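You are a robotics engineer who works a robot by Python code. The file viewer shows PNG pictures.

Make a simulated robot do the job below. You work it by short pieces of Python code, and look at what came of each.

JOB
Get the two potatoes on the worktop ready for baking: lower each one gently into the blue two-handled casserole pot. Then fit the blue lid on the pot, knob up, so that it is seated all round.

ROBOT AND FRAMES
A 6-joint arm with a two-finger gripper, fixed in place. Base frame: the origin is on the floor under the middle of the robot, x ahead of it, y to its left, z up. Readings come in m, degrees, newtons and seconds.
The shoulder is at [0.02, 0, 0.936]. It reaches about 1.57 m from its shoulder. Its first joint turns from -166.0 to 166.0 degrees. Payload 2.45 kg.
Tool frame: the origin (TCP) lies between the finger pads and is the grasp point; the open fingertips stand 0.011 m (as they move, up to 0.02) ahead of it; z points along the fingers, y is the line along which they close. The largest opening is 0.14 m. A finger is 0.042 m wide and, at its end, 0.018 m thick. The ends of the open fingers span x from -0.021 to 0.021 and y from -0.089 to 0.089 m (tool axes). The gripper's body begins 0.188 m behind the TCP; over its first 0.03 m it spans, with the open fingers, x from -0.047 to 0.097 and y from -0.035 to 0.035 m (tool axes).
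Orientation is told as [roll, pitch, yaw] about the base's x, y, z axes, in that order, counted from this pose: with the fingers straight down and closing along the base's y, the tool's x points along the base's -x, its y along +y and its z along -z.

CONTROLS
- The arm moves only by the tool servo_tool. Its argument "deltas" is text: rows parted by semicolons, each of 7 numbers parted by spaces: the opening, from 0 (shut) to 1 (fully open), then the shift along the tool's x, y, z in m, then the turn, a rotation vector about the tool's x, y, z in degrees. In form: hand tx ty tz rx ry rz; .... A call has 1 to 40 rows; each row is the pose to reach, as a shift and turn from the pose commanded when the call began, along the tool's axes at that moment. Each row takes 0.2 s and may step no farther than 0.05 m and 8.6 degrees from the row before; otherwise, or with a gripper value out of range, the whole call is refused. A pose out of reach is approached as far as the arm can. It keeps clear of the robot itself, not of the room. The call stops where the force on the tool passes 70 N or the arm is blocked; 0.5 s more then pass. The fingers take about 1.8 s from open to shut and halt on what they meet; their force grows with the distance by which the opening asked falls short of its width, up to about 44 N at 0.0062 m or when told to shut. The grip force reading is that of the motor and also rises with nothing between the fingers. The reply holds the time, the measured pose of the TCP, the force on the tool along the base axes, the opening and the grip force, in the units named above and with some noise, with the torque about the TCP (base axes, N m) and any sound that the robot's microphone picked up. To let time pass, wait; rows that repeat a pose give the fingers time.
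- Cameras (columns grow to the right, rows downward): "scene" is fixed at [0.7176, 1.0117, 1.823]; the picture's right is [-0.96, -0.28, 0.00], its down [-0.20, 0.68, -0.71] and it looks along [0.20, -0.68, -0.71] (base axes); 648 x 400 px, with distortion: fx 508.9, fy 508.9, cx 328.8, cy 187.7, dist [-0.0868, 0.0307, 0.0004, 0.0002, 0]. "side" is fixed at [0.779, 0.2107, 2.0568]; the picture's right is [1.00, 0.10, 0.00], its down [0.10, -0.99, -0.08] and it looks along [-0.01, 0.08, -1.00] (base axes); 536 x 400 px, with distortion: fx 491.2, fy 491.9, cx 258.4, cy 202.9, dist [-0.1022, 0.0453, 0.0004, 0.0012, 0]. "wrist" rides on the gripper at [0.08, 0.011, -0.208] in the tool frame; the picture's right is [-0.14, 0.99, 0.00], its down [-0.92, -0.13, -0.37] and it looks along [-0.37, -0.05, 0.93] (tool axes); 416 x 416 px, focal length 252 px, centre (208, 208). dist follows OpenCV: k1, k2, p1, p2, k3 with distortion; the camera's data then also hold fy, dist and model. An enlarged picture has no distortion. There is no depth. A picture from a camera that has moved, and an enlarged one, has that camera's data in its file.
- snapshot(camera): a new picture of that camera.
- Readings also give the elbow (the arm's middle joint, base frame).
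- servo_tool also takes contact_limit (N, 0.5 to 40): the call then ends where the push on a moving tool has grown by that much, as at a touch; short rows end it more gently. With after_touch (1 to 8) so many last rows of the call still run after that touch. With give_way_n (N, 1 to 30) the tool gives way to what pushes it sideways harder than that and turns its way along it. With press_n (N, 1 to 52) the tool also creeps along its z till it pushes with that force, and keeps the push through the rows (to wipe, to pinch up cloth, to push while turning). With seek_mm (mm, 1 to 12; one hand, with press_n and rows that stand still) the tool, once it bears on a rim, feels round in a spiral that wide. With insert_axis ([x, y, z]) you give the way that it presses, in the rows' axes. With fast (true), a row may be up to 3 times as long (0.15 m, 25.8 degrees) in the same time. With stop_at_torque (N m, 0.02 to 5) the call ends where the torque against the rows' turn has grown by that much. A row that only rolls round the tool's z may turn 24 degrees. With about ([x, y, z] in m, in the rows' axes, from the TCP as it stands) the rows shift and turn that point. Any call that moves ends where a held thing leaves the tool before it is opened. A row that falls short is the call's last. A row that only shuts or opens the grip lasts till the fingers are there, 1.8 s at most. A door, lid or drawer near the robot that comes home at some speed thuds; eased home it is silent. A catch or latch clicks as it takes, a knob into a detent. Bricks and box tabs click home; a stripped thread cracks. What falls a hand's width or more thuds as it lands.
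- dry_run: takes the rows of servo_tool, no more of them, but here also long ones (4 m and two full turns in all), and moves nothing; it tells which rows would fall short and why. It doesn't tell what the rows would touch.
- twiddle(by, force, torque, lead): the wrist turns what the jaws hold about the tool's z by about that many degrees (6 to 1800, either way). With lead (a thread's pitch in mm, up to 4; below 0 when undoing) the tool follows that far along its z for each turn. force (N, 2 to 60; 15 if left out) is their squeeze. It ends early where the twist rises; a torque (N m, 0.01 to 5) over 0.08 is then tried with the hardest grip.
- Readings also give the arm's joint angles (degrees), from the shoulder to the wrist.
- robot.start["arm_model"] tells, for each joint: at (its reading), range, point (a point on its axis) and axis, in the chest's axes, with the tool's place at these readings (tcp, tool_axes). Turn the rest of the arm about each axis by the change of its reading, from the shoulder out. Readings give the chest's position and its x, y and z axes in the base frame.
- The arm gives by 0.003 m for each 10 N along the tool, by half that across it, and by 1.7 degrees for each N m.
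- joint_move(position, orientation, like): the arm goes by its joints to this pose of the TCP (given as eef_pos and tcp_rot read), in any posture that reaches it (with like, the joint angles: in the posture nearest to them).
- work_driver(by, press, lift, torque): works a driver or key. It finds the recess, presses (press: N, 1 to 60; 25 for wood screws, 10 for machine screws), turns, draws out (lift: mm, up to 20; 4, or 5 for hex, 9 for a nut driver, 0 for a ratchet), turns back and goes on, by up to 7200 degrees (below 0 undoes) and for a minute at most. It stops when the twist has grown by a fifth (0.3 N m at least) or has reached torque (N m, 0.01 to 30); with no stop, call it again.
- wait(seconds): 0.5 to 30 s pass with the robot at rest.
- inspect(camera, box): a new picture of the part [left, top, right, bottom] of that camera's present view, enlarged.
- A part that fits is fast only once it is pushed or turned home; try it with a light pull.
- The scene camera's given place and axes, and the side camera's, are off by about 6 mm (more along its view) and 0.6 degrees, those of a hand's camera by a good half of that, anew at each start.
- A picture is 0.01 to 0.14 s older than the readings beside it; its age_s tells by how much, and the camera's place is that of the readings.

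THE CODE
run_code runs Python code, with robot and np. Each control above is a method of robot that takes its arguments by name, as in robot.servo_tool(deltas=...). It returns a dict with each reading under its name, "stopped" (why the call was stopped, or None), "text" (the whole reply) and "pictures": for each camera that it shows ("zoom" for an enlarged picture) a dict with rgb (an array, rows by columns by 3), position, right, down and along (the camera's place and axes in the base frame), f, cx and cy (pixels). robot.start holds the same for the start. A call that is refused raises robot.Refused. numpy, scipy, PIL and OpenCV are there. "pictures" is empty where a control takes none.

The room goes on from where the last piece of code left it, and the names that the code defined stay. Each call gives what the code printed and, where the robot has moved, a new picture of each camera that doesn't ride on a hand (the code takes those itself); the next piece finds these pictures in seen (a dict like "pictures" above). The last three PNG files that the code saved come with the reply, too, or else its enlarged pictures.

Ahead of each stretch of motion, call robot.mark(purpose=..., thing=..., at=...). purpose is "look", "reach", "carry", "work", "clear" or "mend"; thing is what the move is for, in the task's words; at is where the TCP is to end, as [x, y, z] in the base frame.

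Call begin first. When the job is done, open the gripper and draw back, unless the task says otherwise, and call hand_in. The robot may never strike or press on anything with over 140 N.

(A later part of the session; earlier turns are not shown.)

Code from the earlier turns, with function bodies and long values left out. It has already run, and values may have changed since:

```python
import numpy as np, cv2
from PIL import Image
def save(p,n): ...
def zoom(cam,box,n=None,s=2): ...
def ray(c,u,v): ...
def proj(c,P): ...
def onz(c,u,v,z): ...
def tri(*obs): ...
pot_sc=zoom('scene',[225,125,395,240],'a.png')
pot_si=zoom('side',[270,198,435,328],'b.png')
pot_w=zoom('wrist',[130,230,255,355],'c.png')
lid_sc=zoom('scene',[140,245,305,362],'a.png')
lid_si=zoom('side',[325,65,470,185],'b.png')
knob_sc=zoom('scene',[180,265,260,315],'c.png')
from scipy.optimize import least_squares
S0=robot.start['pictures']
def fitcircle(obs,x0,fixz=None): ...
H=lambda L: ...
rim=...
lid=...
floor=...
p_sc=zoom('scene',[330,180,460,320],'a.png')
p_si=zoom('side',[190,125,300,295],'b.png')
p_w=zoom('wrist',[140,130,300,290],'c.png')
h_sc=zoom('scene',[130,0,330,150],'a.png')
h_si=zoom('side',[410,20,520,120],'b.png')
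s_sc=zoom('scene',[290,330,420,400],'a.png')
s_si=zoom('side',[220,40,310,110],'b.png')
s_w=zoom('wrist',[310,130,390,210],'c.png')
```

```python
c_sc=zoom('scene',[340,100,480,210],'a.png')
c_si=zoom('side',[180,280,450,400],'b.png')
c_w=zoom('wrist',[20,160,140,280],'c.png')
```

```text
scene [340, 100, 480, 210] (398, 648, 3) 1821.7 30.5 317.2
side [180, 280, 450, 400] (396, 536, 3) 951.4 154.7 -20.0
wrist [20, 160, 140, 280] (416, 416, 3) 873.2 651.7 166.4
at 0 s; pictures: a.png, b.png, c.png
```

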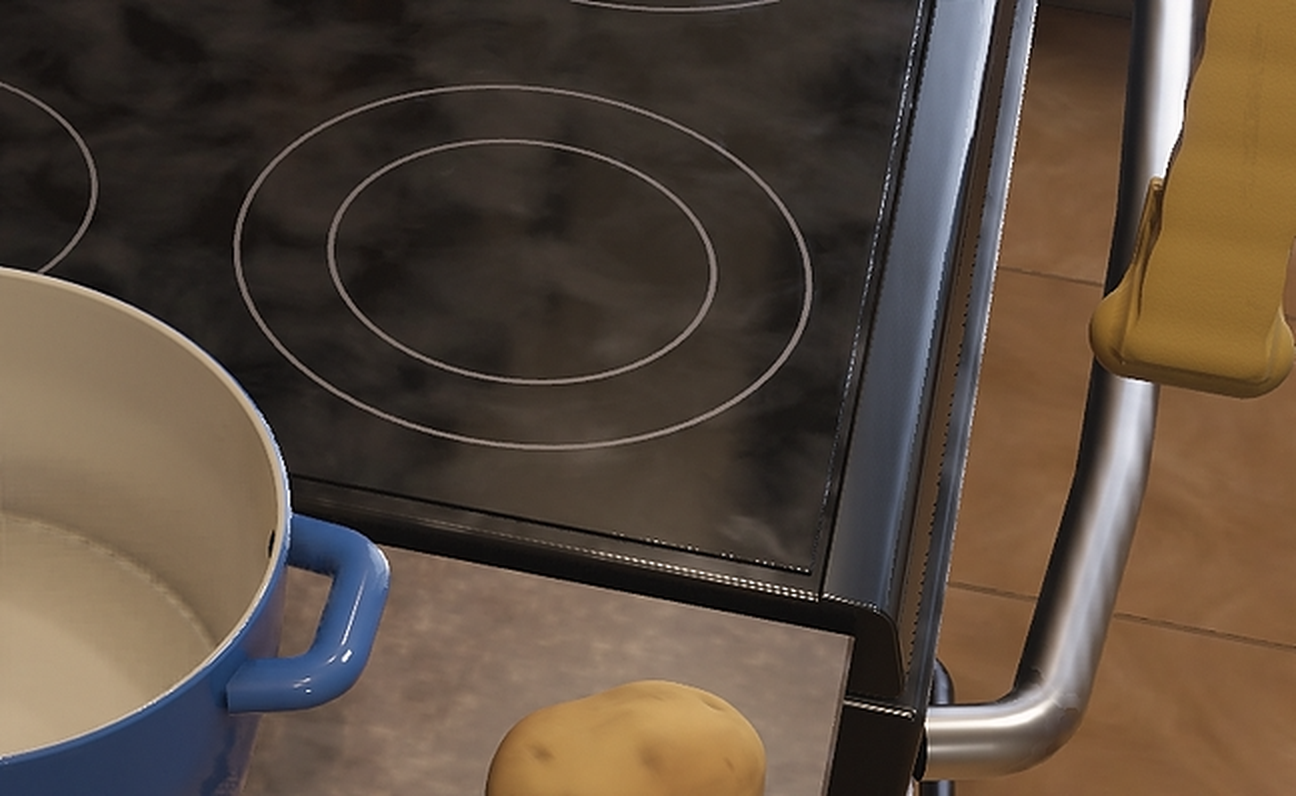

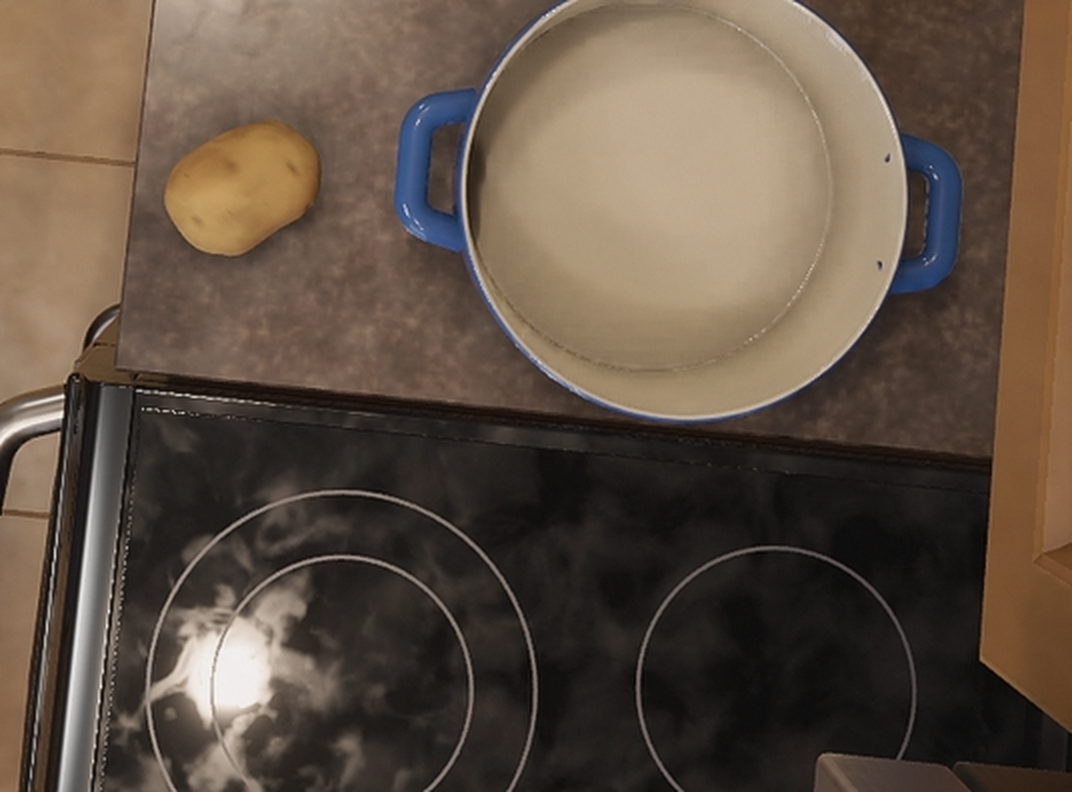

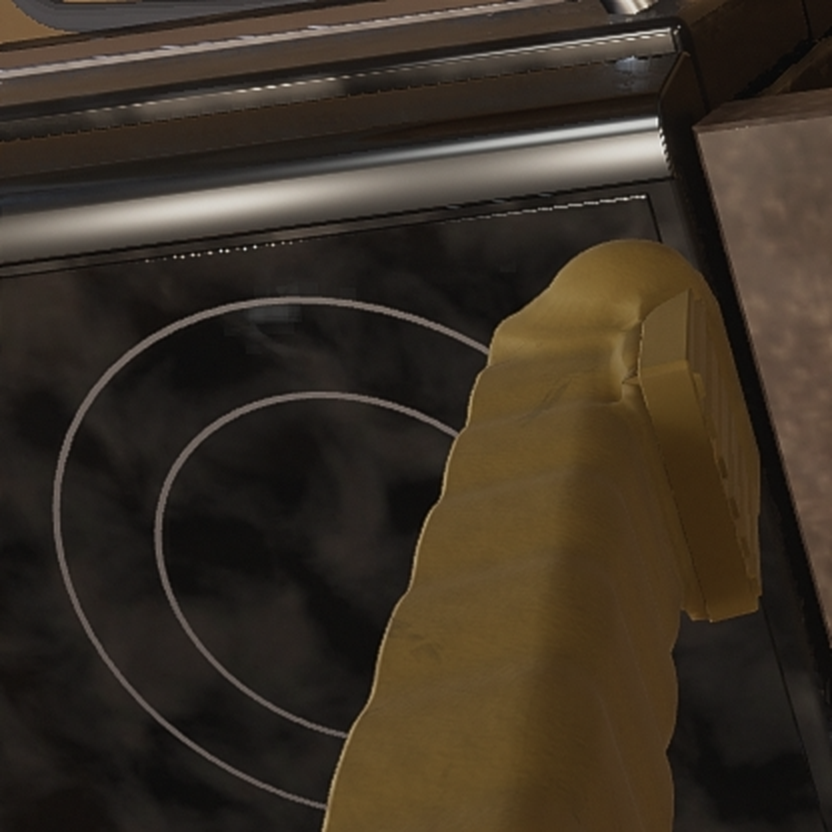

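```python
from scipy.spatial.transform import Rotation as Rot, Slerp
def camname(c):
    for n in ('scene','side'):
        if np.allclose(c['position'],S0[n]['position'],atol=1e-3): return n
    return 'wrist'
CORR={n:np.zeros(6) for n in ('scene','side','wrist')}
def cc(c,corr=None):
    k=(corr or CORR)[camname(c)]
    R=np.stack([c['right'],c['down'],c['along']],1)
    R2=R@Rot.from_rotvec(k[3:]).as_matrix()
    d=dict(c); d['position']=c['position']+R@k[:3]; d['right'],d['down'],d['along']=R2.T
    return d
PTS={ # coordinates in 2x pictures
'm1':[(pot_sc,356,227),(pot_si,844,502),(pot_w,394,686)],
'm2':[(pot_sc,296,339),(pot_si,856,337),(pot_w,540,670)],
'h1t':[(h_sc,481,289),(h_si,720,192)],'h1b':[(h_sc,536,561),(h_si,498,382)],'h2t':[(h_sc,562,201),(h_si,703,482)],
'doorc':[(h_sc,1027,40),(c_si,980,659)],
'eye':[(p_sc,650,137),(p_si,578,610),(p_w,193,437)],
'eye2':[(p_sc,785,97),(p_si,463,676),(p_w,94,343)],
'sink':[(s_sc,517,460),(s_si,711,478),(s_w,367,683)],
'cc1':[(s_sc,1104,653),(s_si,187,410),(s_w,414,200)],
'cc2':[(c_sc,849,638),(c_si,119,367),(c_w,699,132)],
'hob':[(c_sc,809,571),(c_si,139,407),(c_w,647,197)],
'knobtop':[(knob_sc,640,345),(lid_si,537,368)],
}
CIRC={'rim':rim,'floor':floor,'lid':lid}
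C0={'rim':[1,.183,1.02,.12],'floor':[1,.183,.91,.107],'lid':[1.075,.517,.92,.123]}
def bundle(extra=None):
    names=list(PTS); cn=list(CIRC)
    x0=np.concatenate([np.zeros(18)]+[tri(*[(c,u/2,v/2) for c,u,v in PTS[n]])[0] for n in names]+[C0[n] for n in cn])
    def unpack(x):
        corr={n:x[6*i:6*i+6] for i,n in enumerate(('scene','side','wrist'))}
        P={n:x[18+3*i:21+3*i] for i,n in enumerate(names)}
        o=18+3*len(names)
        C={n:x[o+4*i:o+4*i+4] for i,n in enumerate(cn)}
        return corr,P,C
    def res(x):
        corr,P,C=unpack(x); out=[]
        for n,k in corr.items():
            s=0.55 if n=='wrist' else 1
            out+=list(k[:3]/(s*np.array([.004,.004,.007])))+list(k[3:]/(s*np.radians(.45)))
        cache={}
        def g(c):
            if id(c) not in cache: cache[id(c)]=cc(c,corr)
            return cache[id(c)]
        for n in names:
            for c,u,v in PTS[n]:
                c2=g(c); d=np.linalg.norm(P[n]-c2['position'])
                out+=list((proj(c2,P[n])[0]-[u/2,v/2])/c['f']*d/0.0007)
        for n in cn:
            for c,pts in CIRC[n]:
                c2=g(c)
                for u,v in pts:
                    p=onz(c2,u,v,C[n][2]); out.append((np.hypot(*(p[:2]-C[n][:2]))-C[n][3])/0.001)
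        out.append((P['cc1'][2]-P['cc2'][2])/0.0005)
        out+=list((C['rim'][:2]-C['floor'][:2])/0.0005)
        out+=list((C['lid'][:2]-P['knobtop'][:2])/0.001)
        if extra: out+=extra(corr,P,C)
        return np.array(out)
    s=least_squares(res,x0,x_scale=0.01)
    corr,P,C=unpack(s.x)
    sd=unpack(np.sqrt(np.diag(np.linalg.inv(s.jac.T@s.jac))))
    print('rms',np.sqrt(np.mean(s.fun[18:]**2)),'max',np.abs(s.fun[18:]).max(),'prior',s.fun[:18].round(1))
    for n in corr: print(n,corr[n][:3],np.degrees(corr[n][3:]))
    for n in P: print(n,P[n],sd[1][n])
    for n in C: print(n,C[n],sd[2][n])
    return corr,P,C
CORR,P,C=bundle()
```

```text
rms 0.498242771987261 max 2.000839133081869 prior [ 0.1 -0.2 -0.1  0.6  1.5  0.4  0.3  0.2  0.5  0.1  0.6  0.2  0.1 -0.1
 -0.2  0.4  0.5 -0.7]
scene [ 0.0005 -0.0006 -0.0005] [0.2525 0.6907 0.1738]
side [0.0013 0.0008 0.0035] [0.0392 0.2776 0.0878]
wrist [ 0.0003 -0.0002 -0.0009] [ 0.0917  0.1298 -0.1691]
m1 [1.1027 0.1563 1.0069] [0.0044 0.0033 0.0053]
m2 [1.1029 0.2149 1.006 ] [0.0043 0.0031 0.0053]
h1t [1.0435 0.4802 1.4804] [0.0033 0.0026 0.003 ]
h1b [1.0435 0.4798 1.3962] [0.0034 0.0026 0.0032]
h2t [1.0435 0.4322 1.4802] [0.0033 0.0026 0.003 ]
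doorc [1.0436 0.0373 1.3498] [0.0038 0.0035 0.0036]
eye [0.7786 0.1768 0.9572] [0.0029 0.003  0.0056]
eye2 [0.7274 0.1411 0.9598] [0.0028 0.0031 0.0056]
sink [0.802  0.5918 0.9169] [0.0029 0.0029 0.0057]
cc1 [0.6887 0.5968 0.9131] [0.0027 0.0029 0.0058]
cc2 [0.6873 0.0489 0.913 ] [0.0029 0.0037 0.0058]
hob [0.7044 0.0288 0.9233] [0.0029 0.0038 0.006 ]
knobtop [1.0753 0.5135 0.9745] [0.0041 0.003  0.0054]
rim [0.9892 0.186  1.0265 0.1201] [0.0037 0.003  0.0051 0.0009]
floor [0.9891 0.1858 0.9209 0.1085] [0.0038 0.0031 0.0059 0.0009]
lid [1.0754 0.5139 0.9248 0.1226] [0.0041 0.003  0.0057 0.0009]
at 0 s; pictures: none, as the robot has not moved
```

```python
from scipy import ndimage as ndi
def potato_mask(c,seed,smin=115,vmin=70):
    hsv=cv2.cvtColor(cv2.GaussianBlur(c['rgb'],(3,3),0),cv2.COLOR_RGB2HSV)
    m=(hsv[...,1]>smin)&(hsv[...,0]>=13)&(hsv[...,0]<=24)&(hsv[...,2]>vmin)
    m=ndi.binary_fill_holes(ndi.binary_opening(m,iterations=2))
    l,_=ndi.label(m); m=l==l[int(seed[1]),int(seed[0])]
    ct=max(cv2.findContours(m.astype(np.uint8),cv2.RETR_EXTERNAL,cv2.CHAIN_APPROX_NONE)[0],key=len)[:,0]
    return m,ct
im=p_si['rgb'].copy(); im2=p_sc['rgb'].copy()
OUT={}
for n,s1,s2 in (('A',(260,318),(357,80)),('B',(295,77),(290,305))):
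    m,ct=potato_mask(p_si,s1); m2,ct2=potato_mask(p_sc,s2,135,50)
    im[ct[:,1],ct[:,0]]=(255,0,0); im2[ct2[:,1],ct2[:,0]]=(255,0,0)
    a=ndi.center_of_mass(m);b=ndi.center_of_mass(m2)
    p,e=tri((cc(p_si),a[1]+.5,a[0]+.5),(cc(p_sc),b[1]+.5,b[0]+.5)); print(n,p,e)
    Q=np.array([onz(cc(p_si),u+.5,v+.5,p[2])[:2] for u,v in ct]); OUT[n]=Q
    w,V=np.linalg.eigh(np.cov(Q.T)); print('axis',np.degrees(np.arctan2(V[1,1],V[0,1]))%180)
    for ang in (range(20,56,5) if n=='A' else range(70,106,5)):
        ax=np.array([np.cos(np.radians(ang)),np.sin(np.radians(ang))]); nn=np.array([-ax[1],ax[0]])
        t=(Q-p[:2])@nn; s=(Q-p[:2])@ax
        print(ang,'w',t.min().round(4),t.max().round(4),'at',s[t.argmin()].round(3),s[t.argmax()].round(3),'len',s.min().round(3),s.max().round(3))
Image.fromarray(im).resize((1072,792)).save('a.png');Image.fromarray(im2).resize((1296,796)).save('b.png')
f_w=zoom('wrist',[255,160,345,250],'c.png')
```

```text
A [0.7525 0.1623 0.9307] [0.0009, 0.0009]
axis 31.474833879896295
20 w -0.0376 0.0348 at -0.012 0.011 len -0.047 0.046
25 w -0.0364 0.0342 at -0.015 0.001 len -0.047 0.046
30 w -0.0349 0.034 at -0.018 0.004 len -0.046 0.047
35 w -0.0333 0.034 at -0.019 -0.002 len -0.046 0.046
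40 w -0.0335 0.0348 at 0.017 -0.017 len -0.046 0.046
45 w -0.0348 0.0362 at 0.014 -0.014 len -0.045 0.046
50 w -0.0359 0.0373 at 0.011 -0.011 len -0.044 0.045
55 w -0.0369 0.0389 at 0.01 -0.019 len -0.044 0.044
B [0.7641 0.4009 0.9331] [0.0003, 0.0003]
axis 83.97232342687958
70 w -0.0344 0.0355 at -0.014 0.017 len -0.046 0.047
75 w -0.0334 0.034 at -0.01 0.014 len -0.045 0.047
80 w -0.0328 0.0327 at 0.001 0.017 len -0.045 0.047
85 w -0.0328 0.0321 at 0.003 -0.017 len -0.045 0.046
90 w -0.0331 0.0335 at 0.009 -0.014 len -0.045 0.046
95 w -0.0338 0.0346 at 0.007 -0.011 len -0.045 0.045
100 w -0.0347 0.0364 at 0.01 -0.02 len -0.045 0.045
105 w -0.0354 0.038 at 0.013 -0.017 len -0.045 0.045
wrist [255, 160, 345, 250] (416, 416, 3) 1164.2 -217.2 221.9
at 0 s; pictures: a.png, b.png, c.png
```

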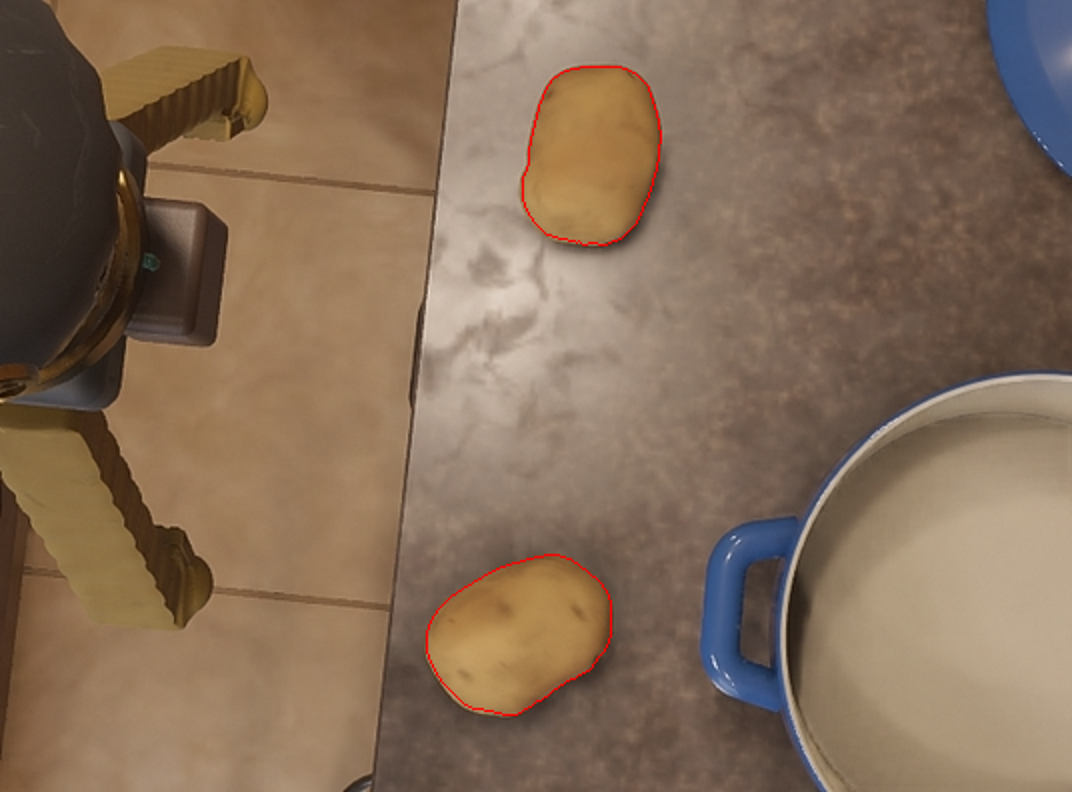

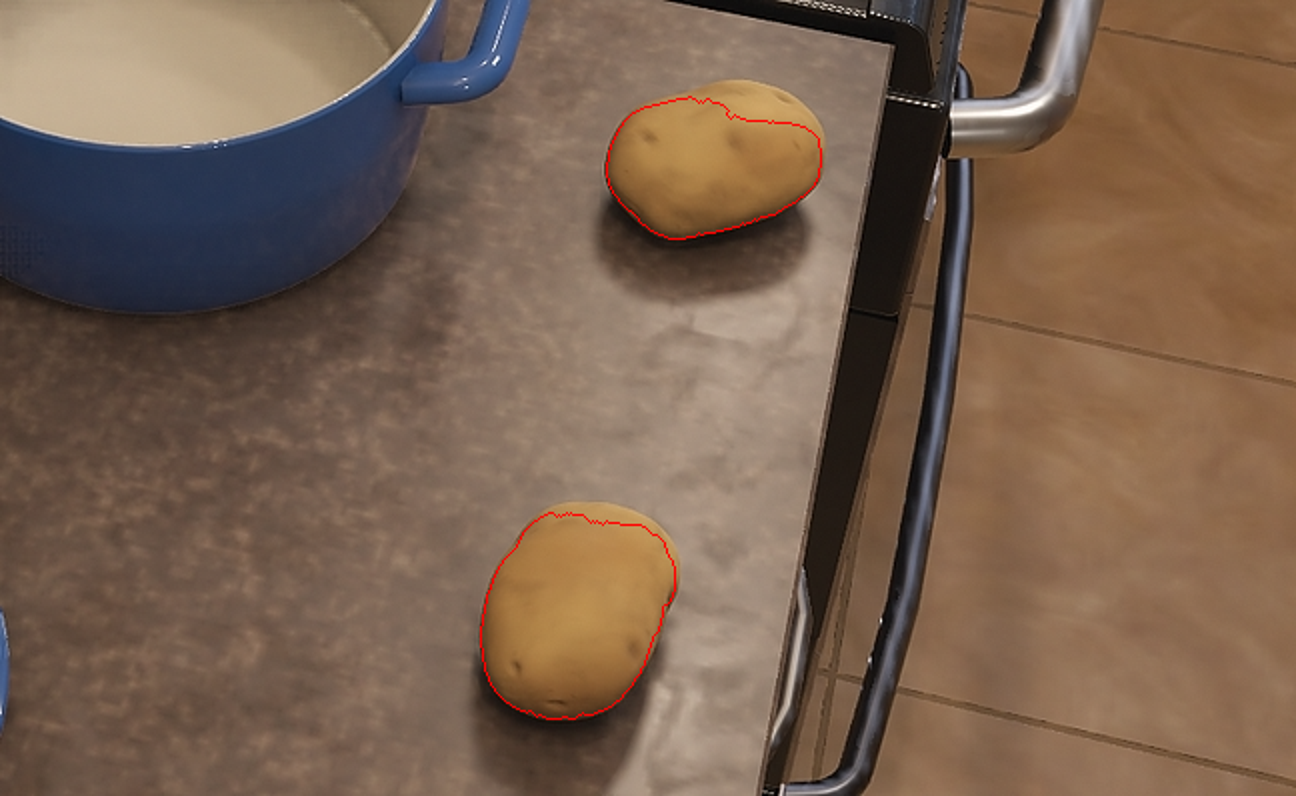

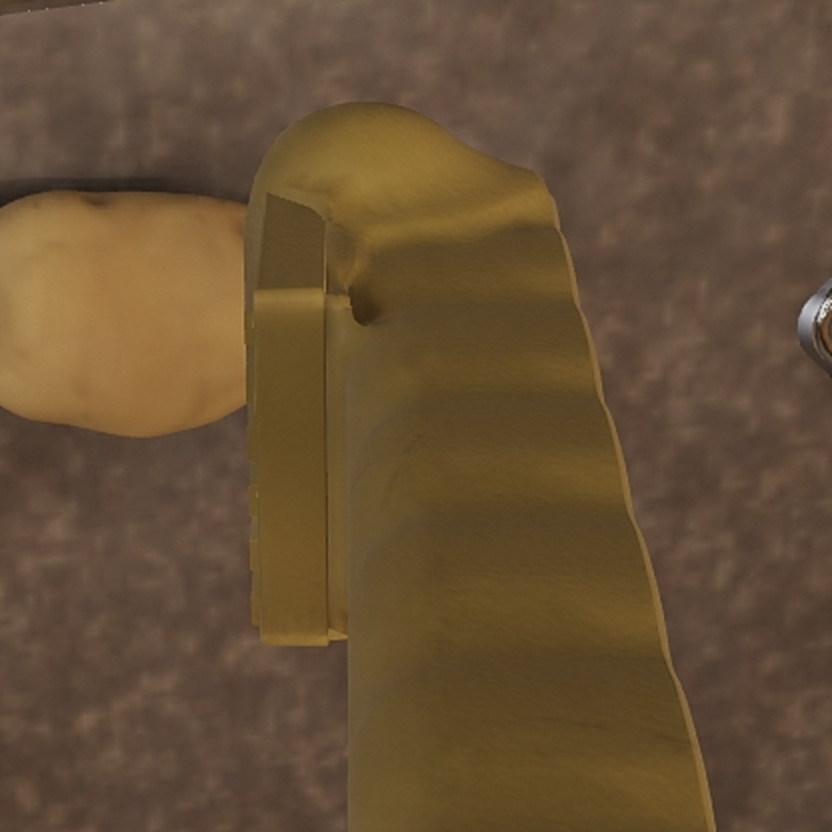

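```python
from scipy.interpolate import BSpline
R0=np.diag([-1.,1,-1])
def RM(r,p,y): return Rot.from_euler('xyz',[r,p,y],degrees=True).as_matrix()@R0
ST={'p':np.array(robot.start['eef_pos']),'R':RM(0,0,0),'g':1.0}
def rows_text(poses):
    out=[]
    for g,p,R in poses:
        t=ST['R'].T@(p-ST['p']); rv=Rot.from_matrix(ST['R'].T@R).as_rotvec(degrees=True)
        out.append(' '.join(f'{x:.5f}' for x in [g,*t,*rv]))
    return '; '.join(out)
def sm(t): t=np.clip(t,0,1); return t*t*(3-2*t)
def plan(ctrl,R1=None,g1=None,vmax=0.2,wmax=36,rot=(0,1),grip=(0,1),nmin=3):
    # smooth B-spline through control polygon, eased timing
    pts=np.array([ST['p']]+[np.array(c,float) for c in ctrl]); k=min(2,len(pts)-1)
    kn=np.r_[[0]*k,np.linspace(0,1,len(pts)-k+1),[1]*k]
    Q=BSpline(kn,pts,k)(np.linspace(0,1,400)); s=np.r_[0,np.cumsum(np.linalg.norm(np.diff(Q,axis=0),axis=1))]; L=s[-1]
    R1=ST['R'] if R1 is None else R1; g1=ST['g'] if g1 is None else g1
    rv=Rot.from_matrix(ST['R'].T@R1).as_rotvec(degrees=True)
    tt=np.linspace(0,1,400); v=sm(tt/.3)*sm((1-tt)/.35); prof=np.cumsum(v); prof/=prof[-1]
    for n in range(nmin,41):
        t=np.arange(n+1)/n; u=np.interp(t,tt,prof)
        a=np.interp(np.clip((t-rot[0])/(rot[1]-rot[0]),0,1),tt,prof)
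        if np.diff(u).max()*L<=vmax*.2 and np.diff(a).max()*np.linalg.norm(rv)<=wmax*.2: break
    b=np.clip((t-grip[0])/(grip[1]-grip[0]),0,1)
    return [(ST['g']+(g1-ST['g'])*b[i],np.array([np.interp(u[i]*L,s,Q[:,j]) for j in range(3)]),ST['R']@Rot.from_rotvec(rv*a[i],degrees=True).as_matrix()) for i in range(1,n+1)]
def run(poses,**kw):
    r=robot.servo_tool(deltas=rows_text(poses),**kw)
    ST['g'],ST['p'],ST['R']=poses[-1]
    if r['stopped']:
        ST['p']=np.array(r['eef_pos']); print('STOPPED',r['stopped'])
    print(r['text']); print('cmd',ST['p'],'pics',list(r['pictures']))
    return r
def dry(poses): print(len(poses),'rows',robot.dry_run(deltas=rows_text(poses))['text'])
def clearance(poses):
    # spheres on the hand against cabinet and its handles
    sph=[((0,0,-.32),.058),((0,0,-.27),.052),((-.025,0,-.205),.035),((-.025,0,-.235),.035),((.08,.011,-.21),.03)]
    boxes=[((1.0435,0.03,1.35),(1.5,1.0,2.2)),((0.998,0.42,1.385),(1.05,0.492,1.492))]
    m=9
    for g,p,R in poses:
        for c,r in sph:
            q=p+R@np.array(c)
            for lo,hi in boxes: m=min(m,np.linalg.norm(q-np.clip(q,lo,hi))-r)
    return round(m,3)
RA=RM(0,-18,33); GA=np.array([0.7525,0.1625,0.941]); preA=GA-0.075*RA[:,2]
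ps=plan([GA-0.2*RA[:,2],preA],RA,0.72,rot=(0,.85),grip=(0.1,.7)); dry(ps)
robot.mark(purpose='reach',thing='first potato',at=GA.tolist())
r=run(ps)
w1=robot.snapshot(camera='wrist')['pictures']['wrist']
Image.fromarray(w1['rgb']).resize((832,832),Image.LANCZOS).save('a.png')
print({n:proj(cc(w1),P[n])[0].round() for n in P})
w1z=zoom('wrist',[130,150,290,310],'b.png')
```

```text
13 rows every row is in reach
time: 3.0
eef_pos: [0.7335, 0.148, 1.0126]
tcp_rot: [0.1, -17.9, 32.8]
ft_force: [0.3, -0.3, 0.2]
wrist_torque: [0.0, 0.01, 0.02]
opening: 0.1014
grasp_force: 0.0
joint angles: [-8.6, 10.4, 0.0, 117.3, 12.2, 36.5, -33.0]
elbow: [0.19, 0.0266, 1.6147]
joints allow a turn about the tool's z of: [200.0, -140.0]
chest position: [-0.0001, -0.0009, 0.9361]
chest axes: [[1.0, -0.0004, -0.0001], [0.0004, 1.0, 0.0], [0.0001, 0.0, 1.0]]
cmd [0.7331 0.1499 1.0123] pics []
{'m1': array([119., 358.]), 'm2': array([152., 362.]), 'h1t': array([ 552., 1364.]), 'h1b': array([435., 920.]), 'h2t': array([ 503., 1472.]), 'doorc': array([-339., 1190.]), 'eye': array([210., 211.]), 'eye2': array([200., 167.]), 'sink': array([403., 274.]), 'cc1': array([464., 234.]), 'cc2': array([130.,  76.]), 'hob': array([102.,  87.]), 'knobtop': array([289., 358.])}
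wrist [130, 150, 290, 310] (416, 416, 3) 654.9 202.8 150.8
at 3 s; pictures: scene, side, a.png, b.png
```

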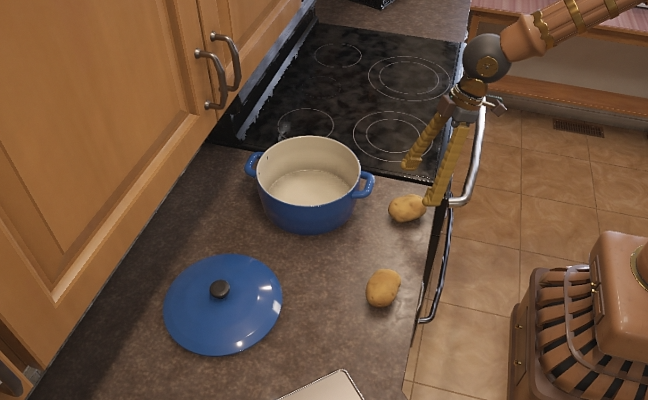

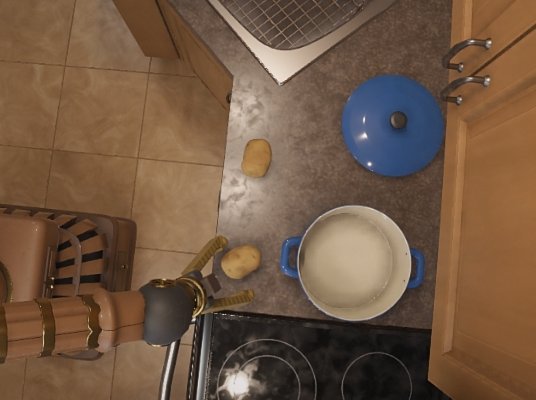

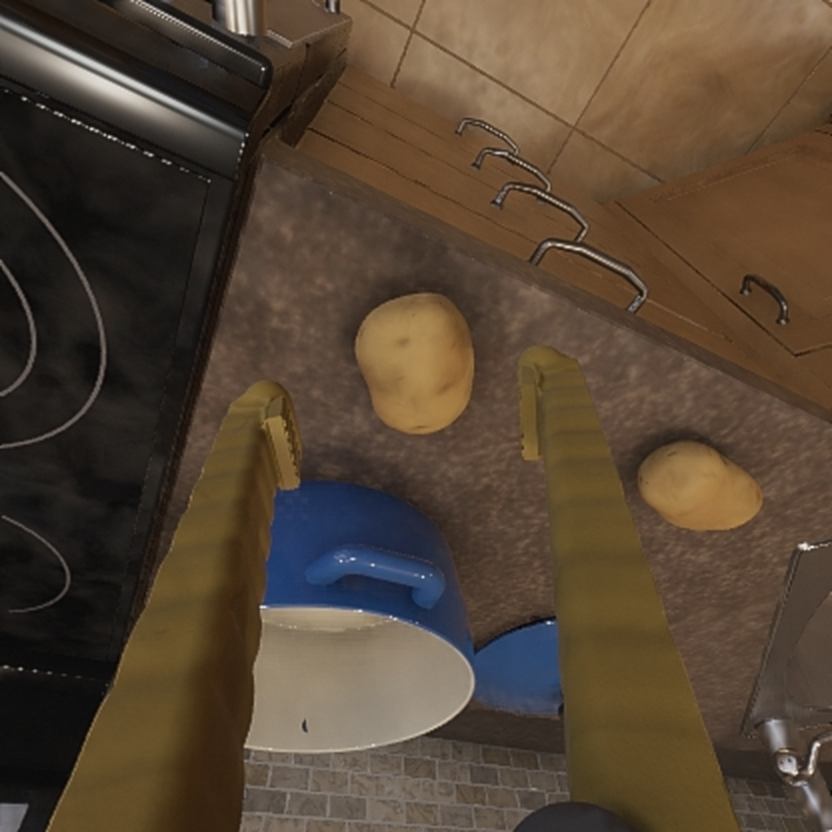

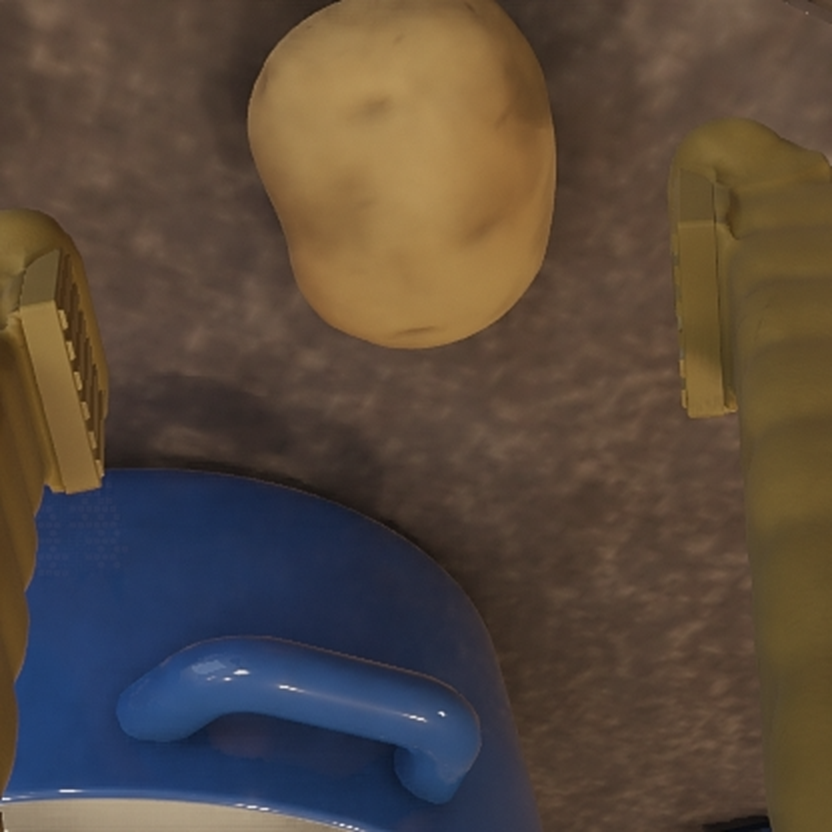

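```python
w1a=zoom('wrist',[70,40,170,140],'a.png')
w1b=zoom('wrist',[115,250,285,420-4],'b.png')
w1c=zoom('wrist',[310,200,416,306],'c.png')
print(w1a['position'],w1b['position'],w1['position'])
```

```text
wrist [70, 40, 170, 140] (416, 416, 3) 1047.8 574.1 698.9
wrist [115, 250, 285, 416] (416, 416, 3) 616.4 227.6 -93.0
wrist [310, 200, 416, 306] (416, 416, 3) 988.5 -400.3 31.4
[0.61   0.0834 1.1865] [0.61   0.0834 1.1865] [0.61   0.0834 1.1865]
at 3 s; pictures: a.png, b.png, c.png
```

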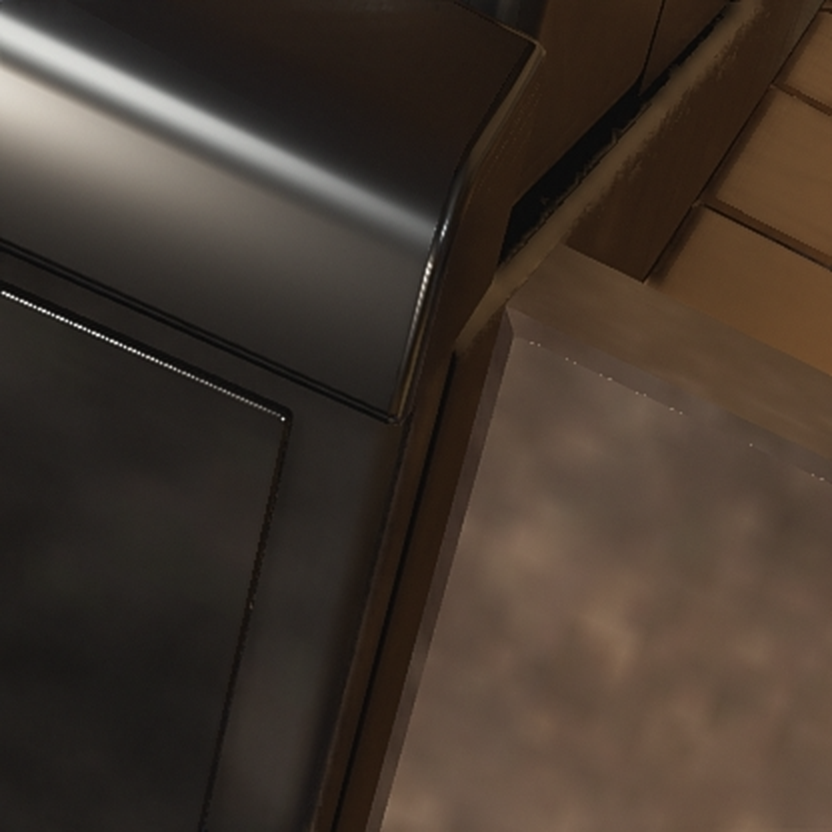

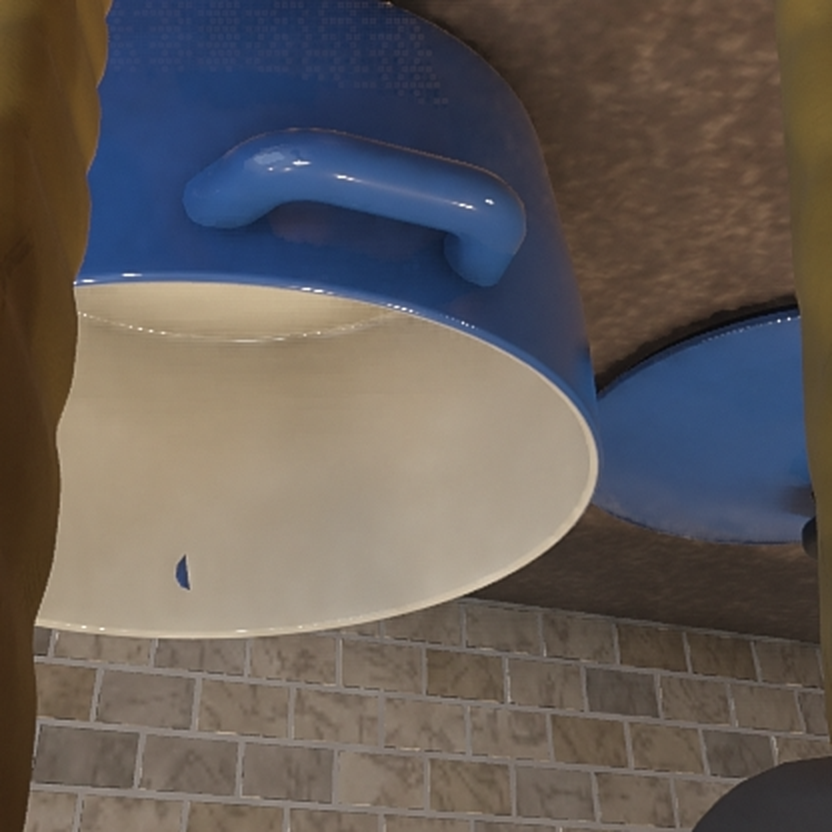

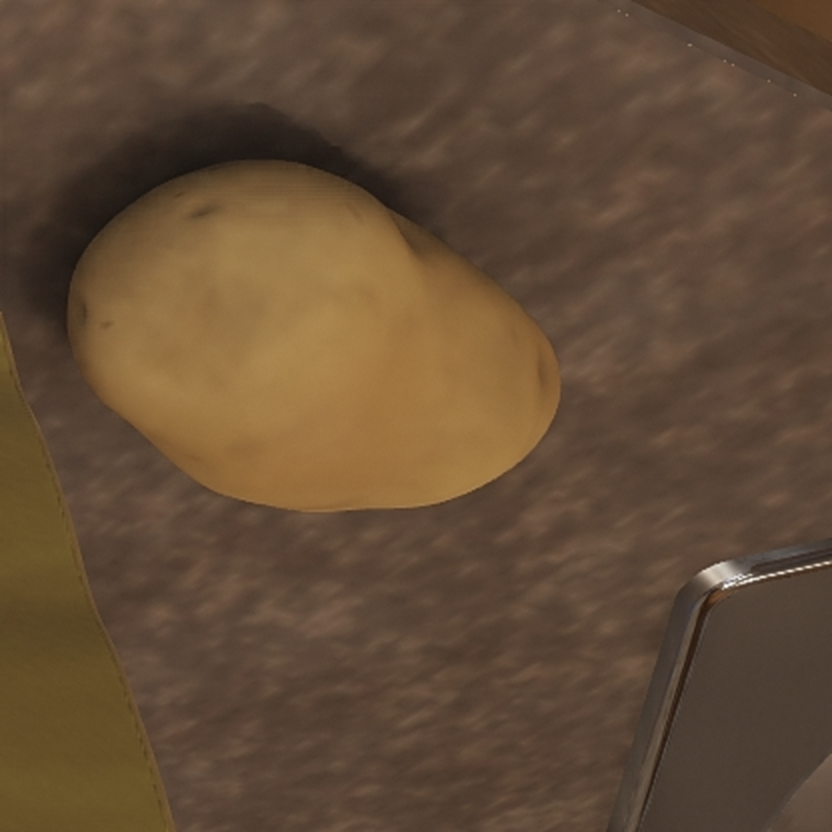

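```python
PTS['hob'].append((w1a,283,420)); PTS['cc2'].append((w1a,513,335)); PTS['m2'].append((w1b,183,572)); PTS['sink'].append((w1c,717,600))
PTS['eye'].append((w1z,418,332)); PTS['eye2'].append((w1z,375,105))
rim.append((w1b,H([(150,281),(300,289),(480,338),(598,460),(500,581),(220,638),(60,628)])))
floor.append((w1b,H([(140,331),(260,340),(350,329)])))
CORR,P,C=bundle()
print('A',tri((cc(w1),416/2,362/2),(cc(p_si),520/2,636/2),(cc(p_sc),714/2,159/2),(cc(p_w),158/2,368/2)))
print('B',tri((cc(w1c),310/2,340/2),(cc(p_si),591/2,155/2),(cc(p_sc),579/2,610/2)))
```

```text
rms 0.5715088156005836 max 2.209156097987344 prior [-0.1  0.1 -0.6  0.6  1.4  0.5  0.4 -0.5  0.3  0.3  0.7  0.1  0.8  0.3
 -0.8  0.   1.7 -1. ]
scene [-0.0002  0.0002 -0.0044] [0.2642 0.6226 0.2074]
side [ 0.0017 -0.002   0.0022] [0.1519 0.3337 0.0235]
wrist [ 0.0017  0.0007 -0.003 ] [ 0.0105  0.4222 -0.2466]
m1 [1.1031 0.1616 1.011 ] [0.0012 0.0018 0.0024]
m2 [1.1033 0.2202 1.0101] [0.001  0.0017 0.0022]
h1t [1.0437 0.4841 1.4831] [0.0014 0.0018 0.0025]
h1b [1.0437 0.4839 1.3991] [0.0013 0.0018 0.0024]
h2t [1.0438 0.4361 1.4829] [0.0014 0.0018 0.0025]
doorc [1.044  0.042  1.3528] [0.0014 0.0019 0.0025]
eye [0.7798 0.1816 0.9605] [0.0012 0.0015 0.0023]
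eye2 [0.7284 0.1461 0.9631] [0.0013 0.0015 0.0023]
sink [0.8033 0.5961 0.9211] [0.001  0.0016 0.0021]
cc1 [0.6895 0.6012 0.9167] [0.0012 0.0017 0.0023]
cc2 [0.6888 0.054  0.9166] [0.0015 0.0015 0.0023]
hob [0.7059 0.0338 0.9265] [0.0015 0.0015 0.0025]
knobtop [1.0756 0.5181 0.9787] [0.0011 0.0018 0.0024]
rim [0.9898 0.1912 1.0304 0.1198] [0.001  0.0016 0.0021 0.0003]
floor [0.9898 0.1912 0.9256 0.1081] [0.001  0.0016 0.0022 0.0004]
lid [1.0757 0.5187 0.9293 0.1224] [0.0011 0.0018 0.0023 0.0004]
A (array([0.7526, 0.1662, 0.9378]), [0.0009, 0.0004, 0.0009, 0.0005])
B (array([0.7637, 0.4057, 0.9411]), [0.0011, 0.0009, 0.0005])
at 3 s; pictures: none, as the robot has not moved
```

```python
GA=np.array([0.7522,0.1655,0.942])
robot.mark(purpose='reach',thing='first potato',at=GA.tolist())
ps=plan([GA],vmax=0.1)
ps.append((0.058/0.14,GA,RA))
r=run(ps)
a=zoom('wrist',[130,120,290,280],'a.png')
b=zoom('scene',[350,150,480,240],'b.png')
```

```text
time: 6.2
eef_pos: [0.7517, 0.1655, 0.9414]
tcp_rot: [0.1, -17.8, 32.8]
ft_force: [-0.5, -1.0, 0.8]
wrist_torque: [0.0, -0.04, 0.0]
opening: 0.0652
grasp_force: 40.7
joint angles: [-9.9, 15.5, 0.0, 118.9, 13.9, 29.8, -34.1]
elbow: [0.2517, 0.0406, 1.5991]
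joints allow a turn about the tool's z of: [200.0, -130.0]
chest position: [-0.0001, -0.0009, 0.9361]
chest axes: [[1.0, -0.0004, -0.0001], [0.0004, 1.0, 0.0], [0.0001, 0.0, 1.0]]
cmd [0.7522 0.1655 0.942 ] pics []
wrist [130, 120, 290, 280] (416, 416, 3) 654.9 202.8 228.8
scene [350, 150, 480, 240] (398, 648, 3) 2232.1 -57.0 166.6
at 6 s; pictures: scene, side, a.png, b.png
```

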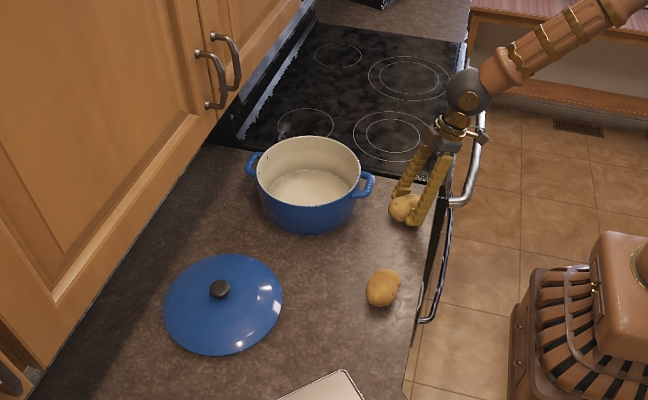

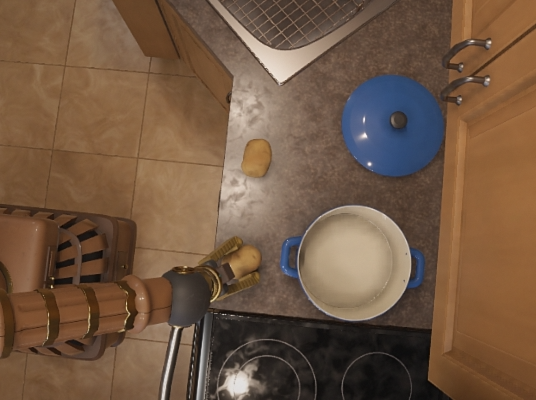

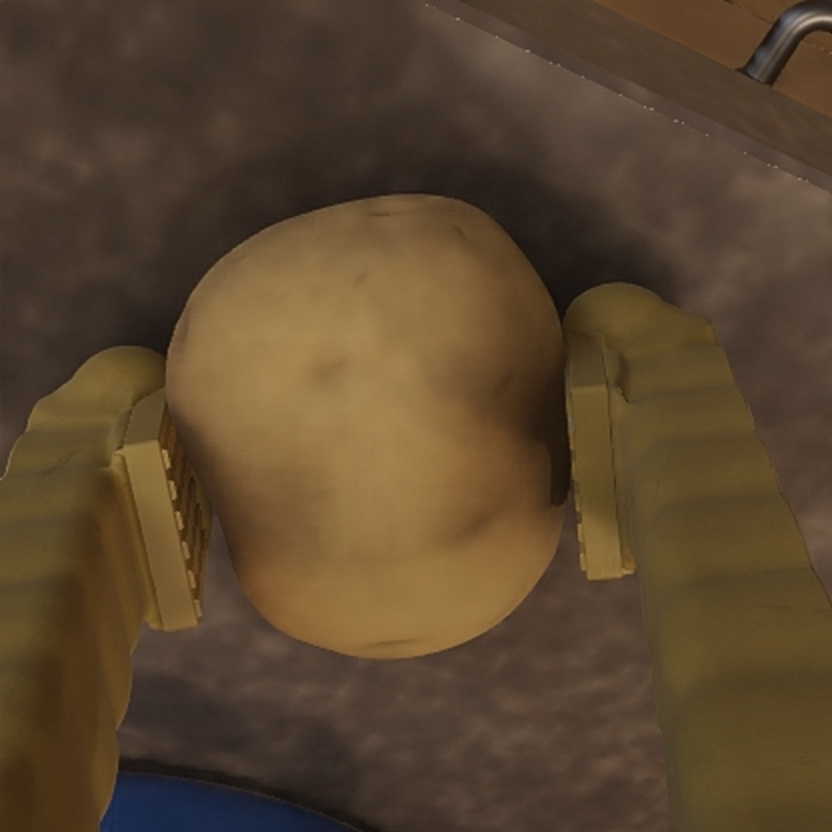

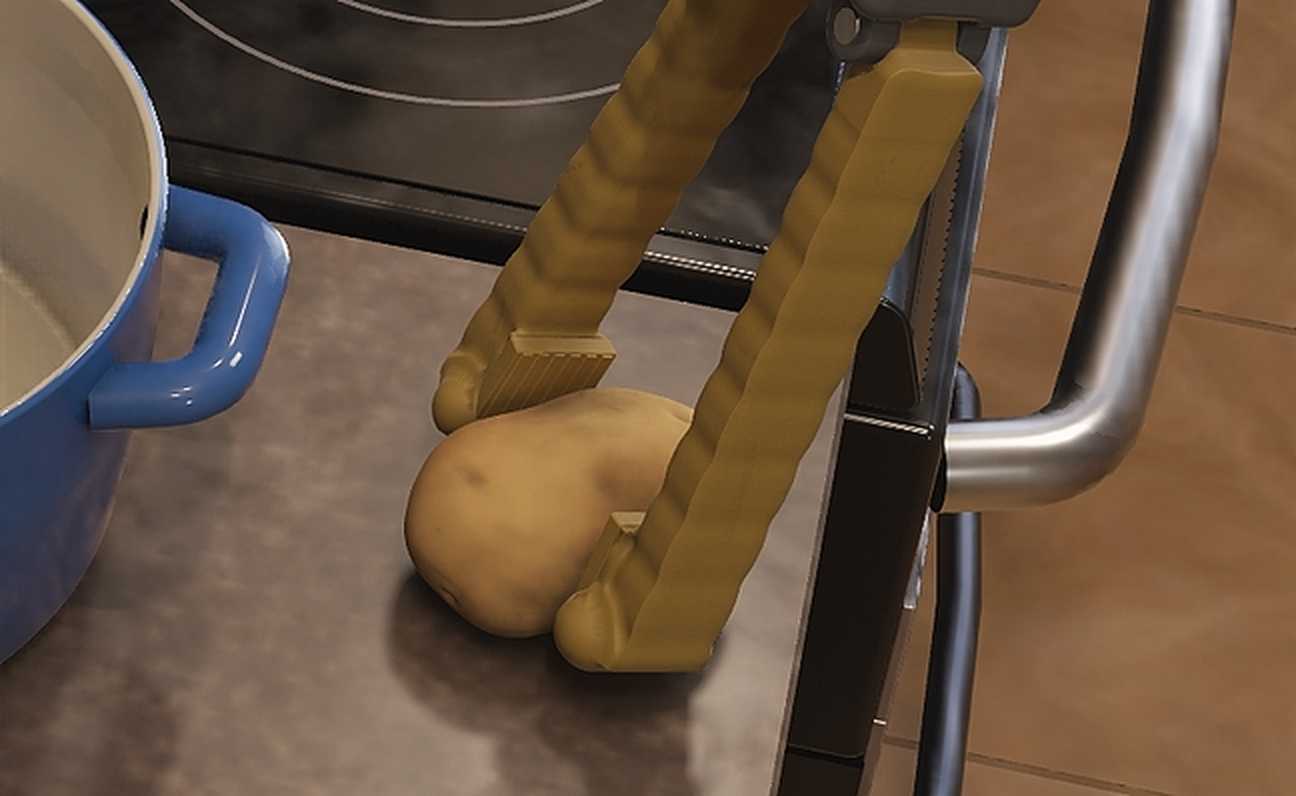

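```python
POT=np.array([0.9898,0.190]); ZR=1.030
def potclear(poses):
    m=9
    th=np.linspace(0,2*np.pi,24,endpoint=False)
    prev=(ST['g'],ST['p'],ST['R'])
    for g,p,R in poses:
        for f in (.25,.5,.75,1):
            q=prev[1]+(p-prev[1])*f
            y=R[:,1]; x=np.cross(y,[0,0,1.])
            pts=[q+.047*np.cos(t)*x+.035*np.sin(t)*y+[0,0,dz] for t in th for dz in (-.025,0)]
            pts+=[q+R@np.array([sx*.021,sy*(g*.07+.024),z]) for sx in (-1,1) for sy in (-1,1) for z in (.018,-.04,-.08)]
            for a in pts:
                rr=np.hypot(*(a[:2]-POT)); rw=np.interp(a[2],[.925,ZR],[.111,.12])
                m=min(m,np.hypot(rr-rw,max(0,a[2]-ZR))-.003)
                m=min(m,np.linalg.norm(a-np.clip(a,[.83,.14,.99],[.87,.24,1.02])))
        prev=(g,p,R)
    return round(m,3)
u33=np.array([np.cos(np.radians(33)),np.sin(np.radians(33))])
PA=np.r_[POT+0.05*u33,0.950]
ps=plan([[*GA[:2],1.105],[0.90,0.19,1.115],[*(PA[:2]-0.005*u33),1.09],PA+[0,0,.014]],vmax=0.2)
print(clearance(ps),potclear(ps[:-5]),potclear(ps)); dry(ps)
print(np.array([p for g,p,R in ps]))
assert clearance(ps)>0.025 and potclear(ps)>0.008
robot.mark(purpose='carry',thing='first potato',at=PA.tolist())
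r=run(ps)
a=zoom('wrist',[60,60,360,360],'a.png')
b=zoom('scene',[225,110,395,240],'b.png')
```

```text
0.046 0.019 0.012
19 rows every row is in reach
[[0.7522 0.1655 0.9432]
 [0.7523 0.1655 0.9503]
 [0.7527 0.1656 0.9668]
 [0.7544 0.1659 0.9934]
 [0.7594 0.1667 1.0282]
 [0.7708 0.1686 1.0657]
 [0.7936 0.1724 1.0975]
 [0.83   0.1784 1.1103]
 [0.8691 0.185  1.1114]
 [0.9082 0.1919 1.1099]
 [0.947  0.1991 1.1055]
 [0.9842 0.2062 1.0947]
 [1.0103 0.2116 1.0662]
 [1.0231 0.2145 1.0325]
 [1.0286 0.216  1.0034]
 [1.0308 0.2168 0.9823]
 [1.0315 0.2171 0.9699]
 [1.0317 0.2172 0.9648]
 [1.0317 0.2172 0.964 ]]
time: 10.4
eef_pos: [1.0316, 0.2169, 0.9649]
tcp_rot: [-0.1, -17.9, 32.9]
ft_force: [0.7, -1.1, -1.5]
wrist_torque: [0.04, -0.02, 0.0]
opening: 0.0652
grasp_force: 41.7
joint angles: [-10.0, 34.4, 0.0, 83.7, 9.6, 45.6, -28.7]
elbow: [0.45, 0.0755, 1.4842]
joints allow a turn about the tool's z of: [200.0, -140.0]
chest position: [-0.0001, -0.0009, 0.9361]
chest axes: [[1.0, -0.0004, -0.0001], [0.0004, 1.0, -0.0001], [0.0001, 0.0, 1.0]]
cmd [1.0317 0.2172 0.964 ] pics []
wrist [60, 60, 360, 360] (416, 416, 3) 349.3 205.2 205.2
scene [225, 110, 395, 240] (398, 648, 3) 1549.3 381.7 237.8
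at 10 s; pictures: scene, side, a.png, b.png
```

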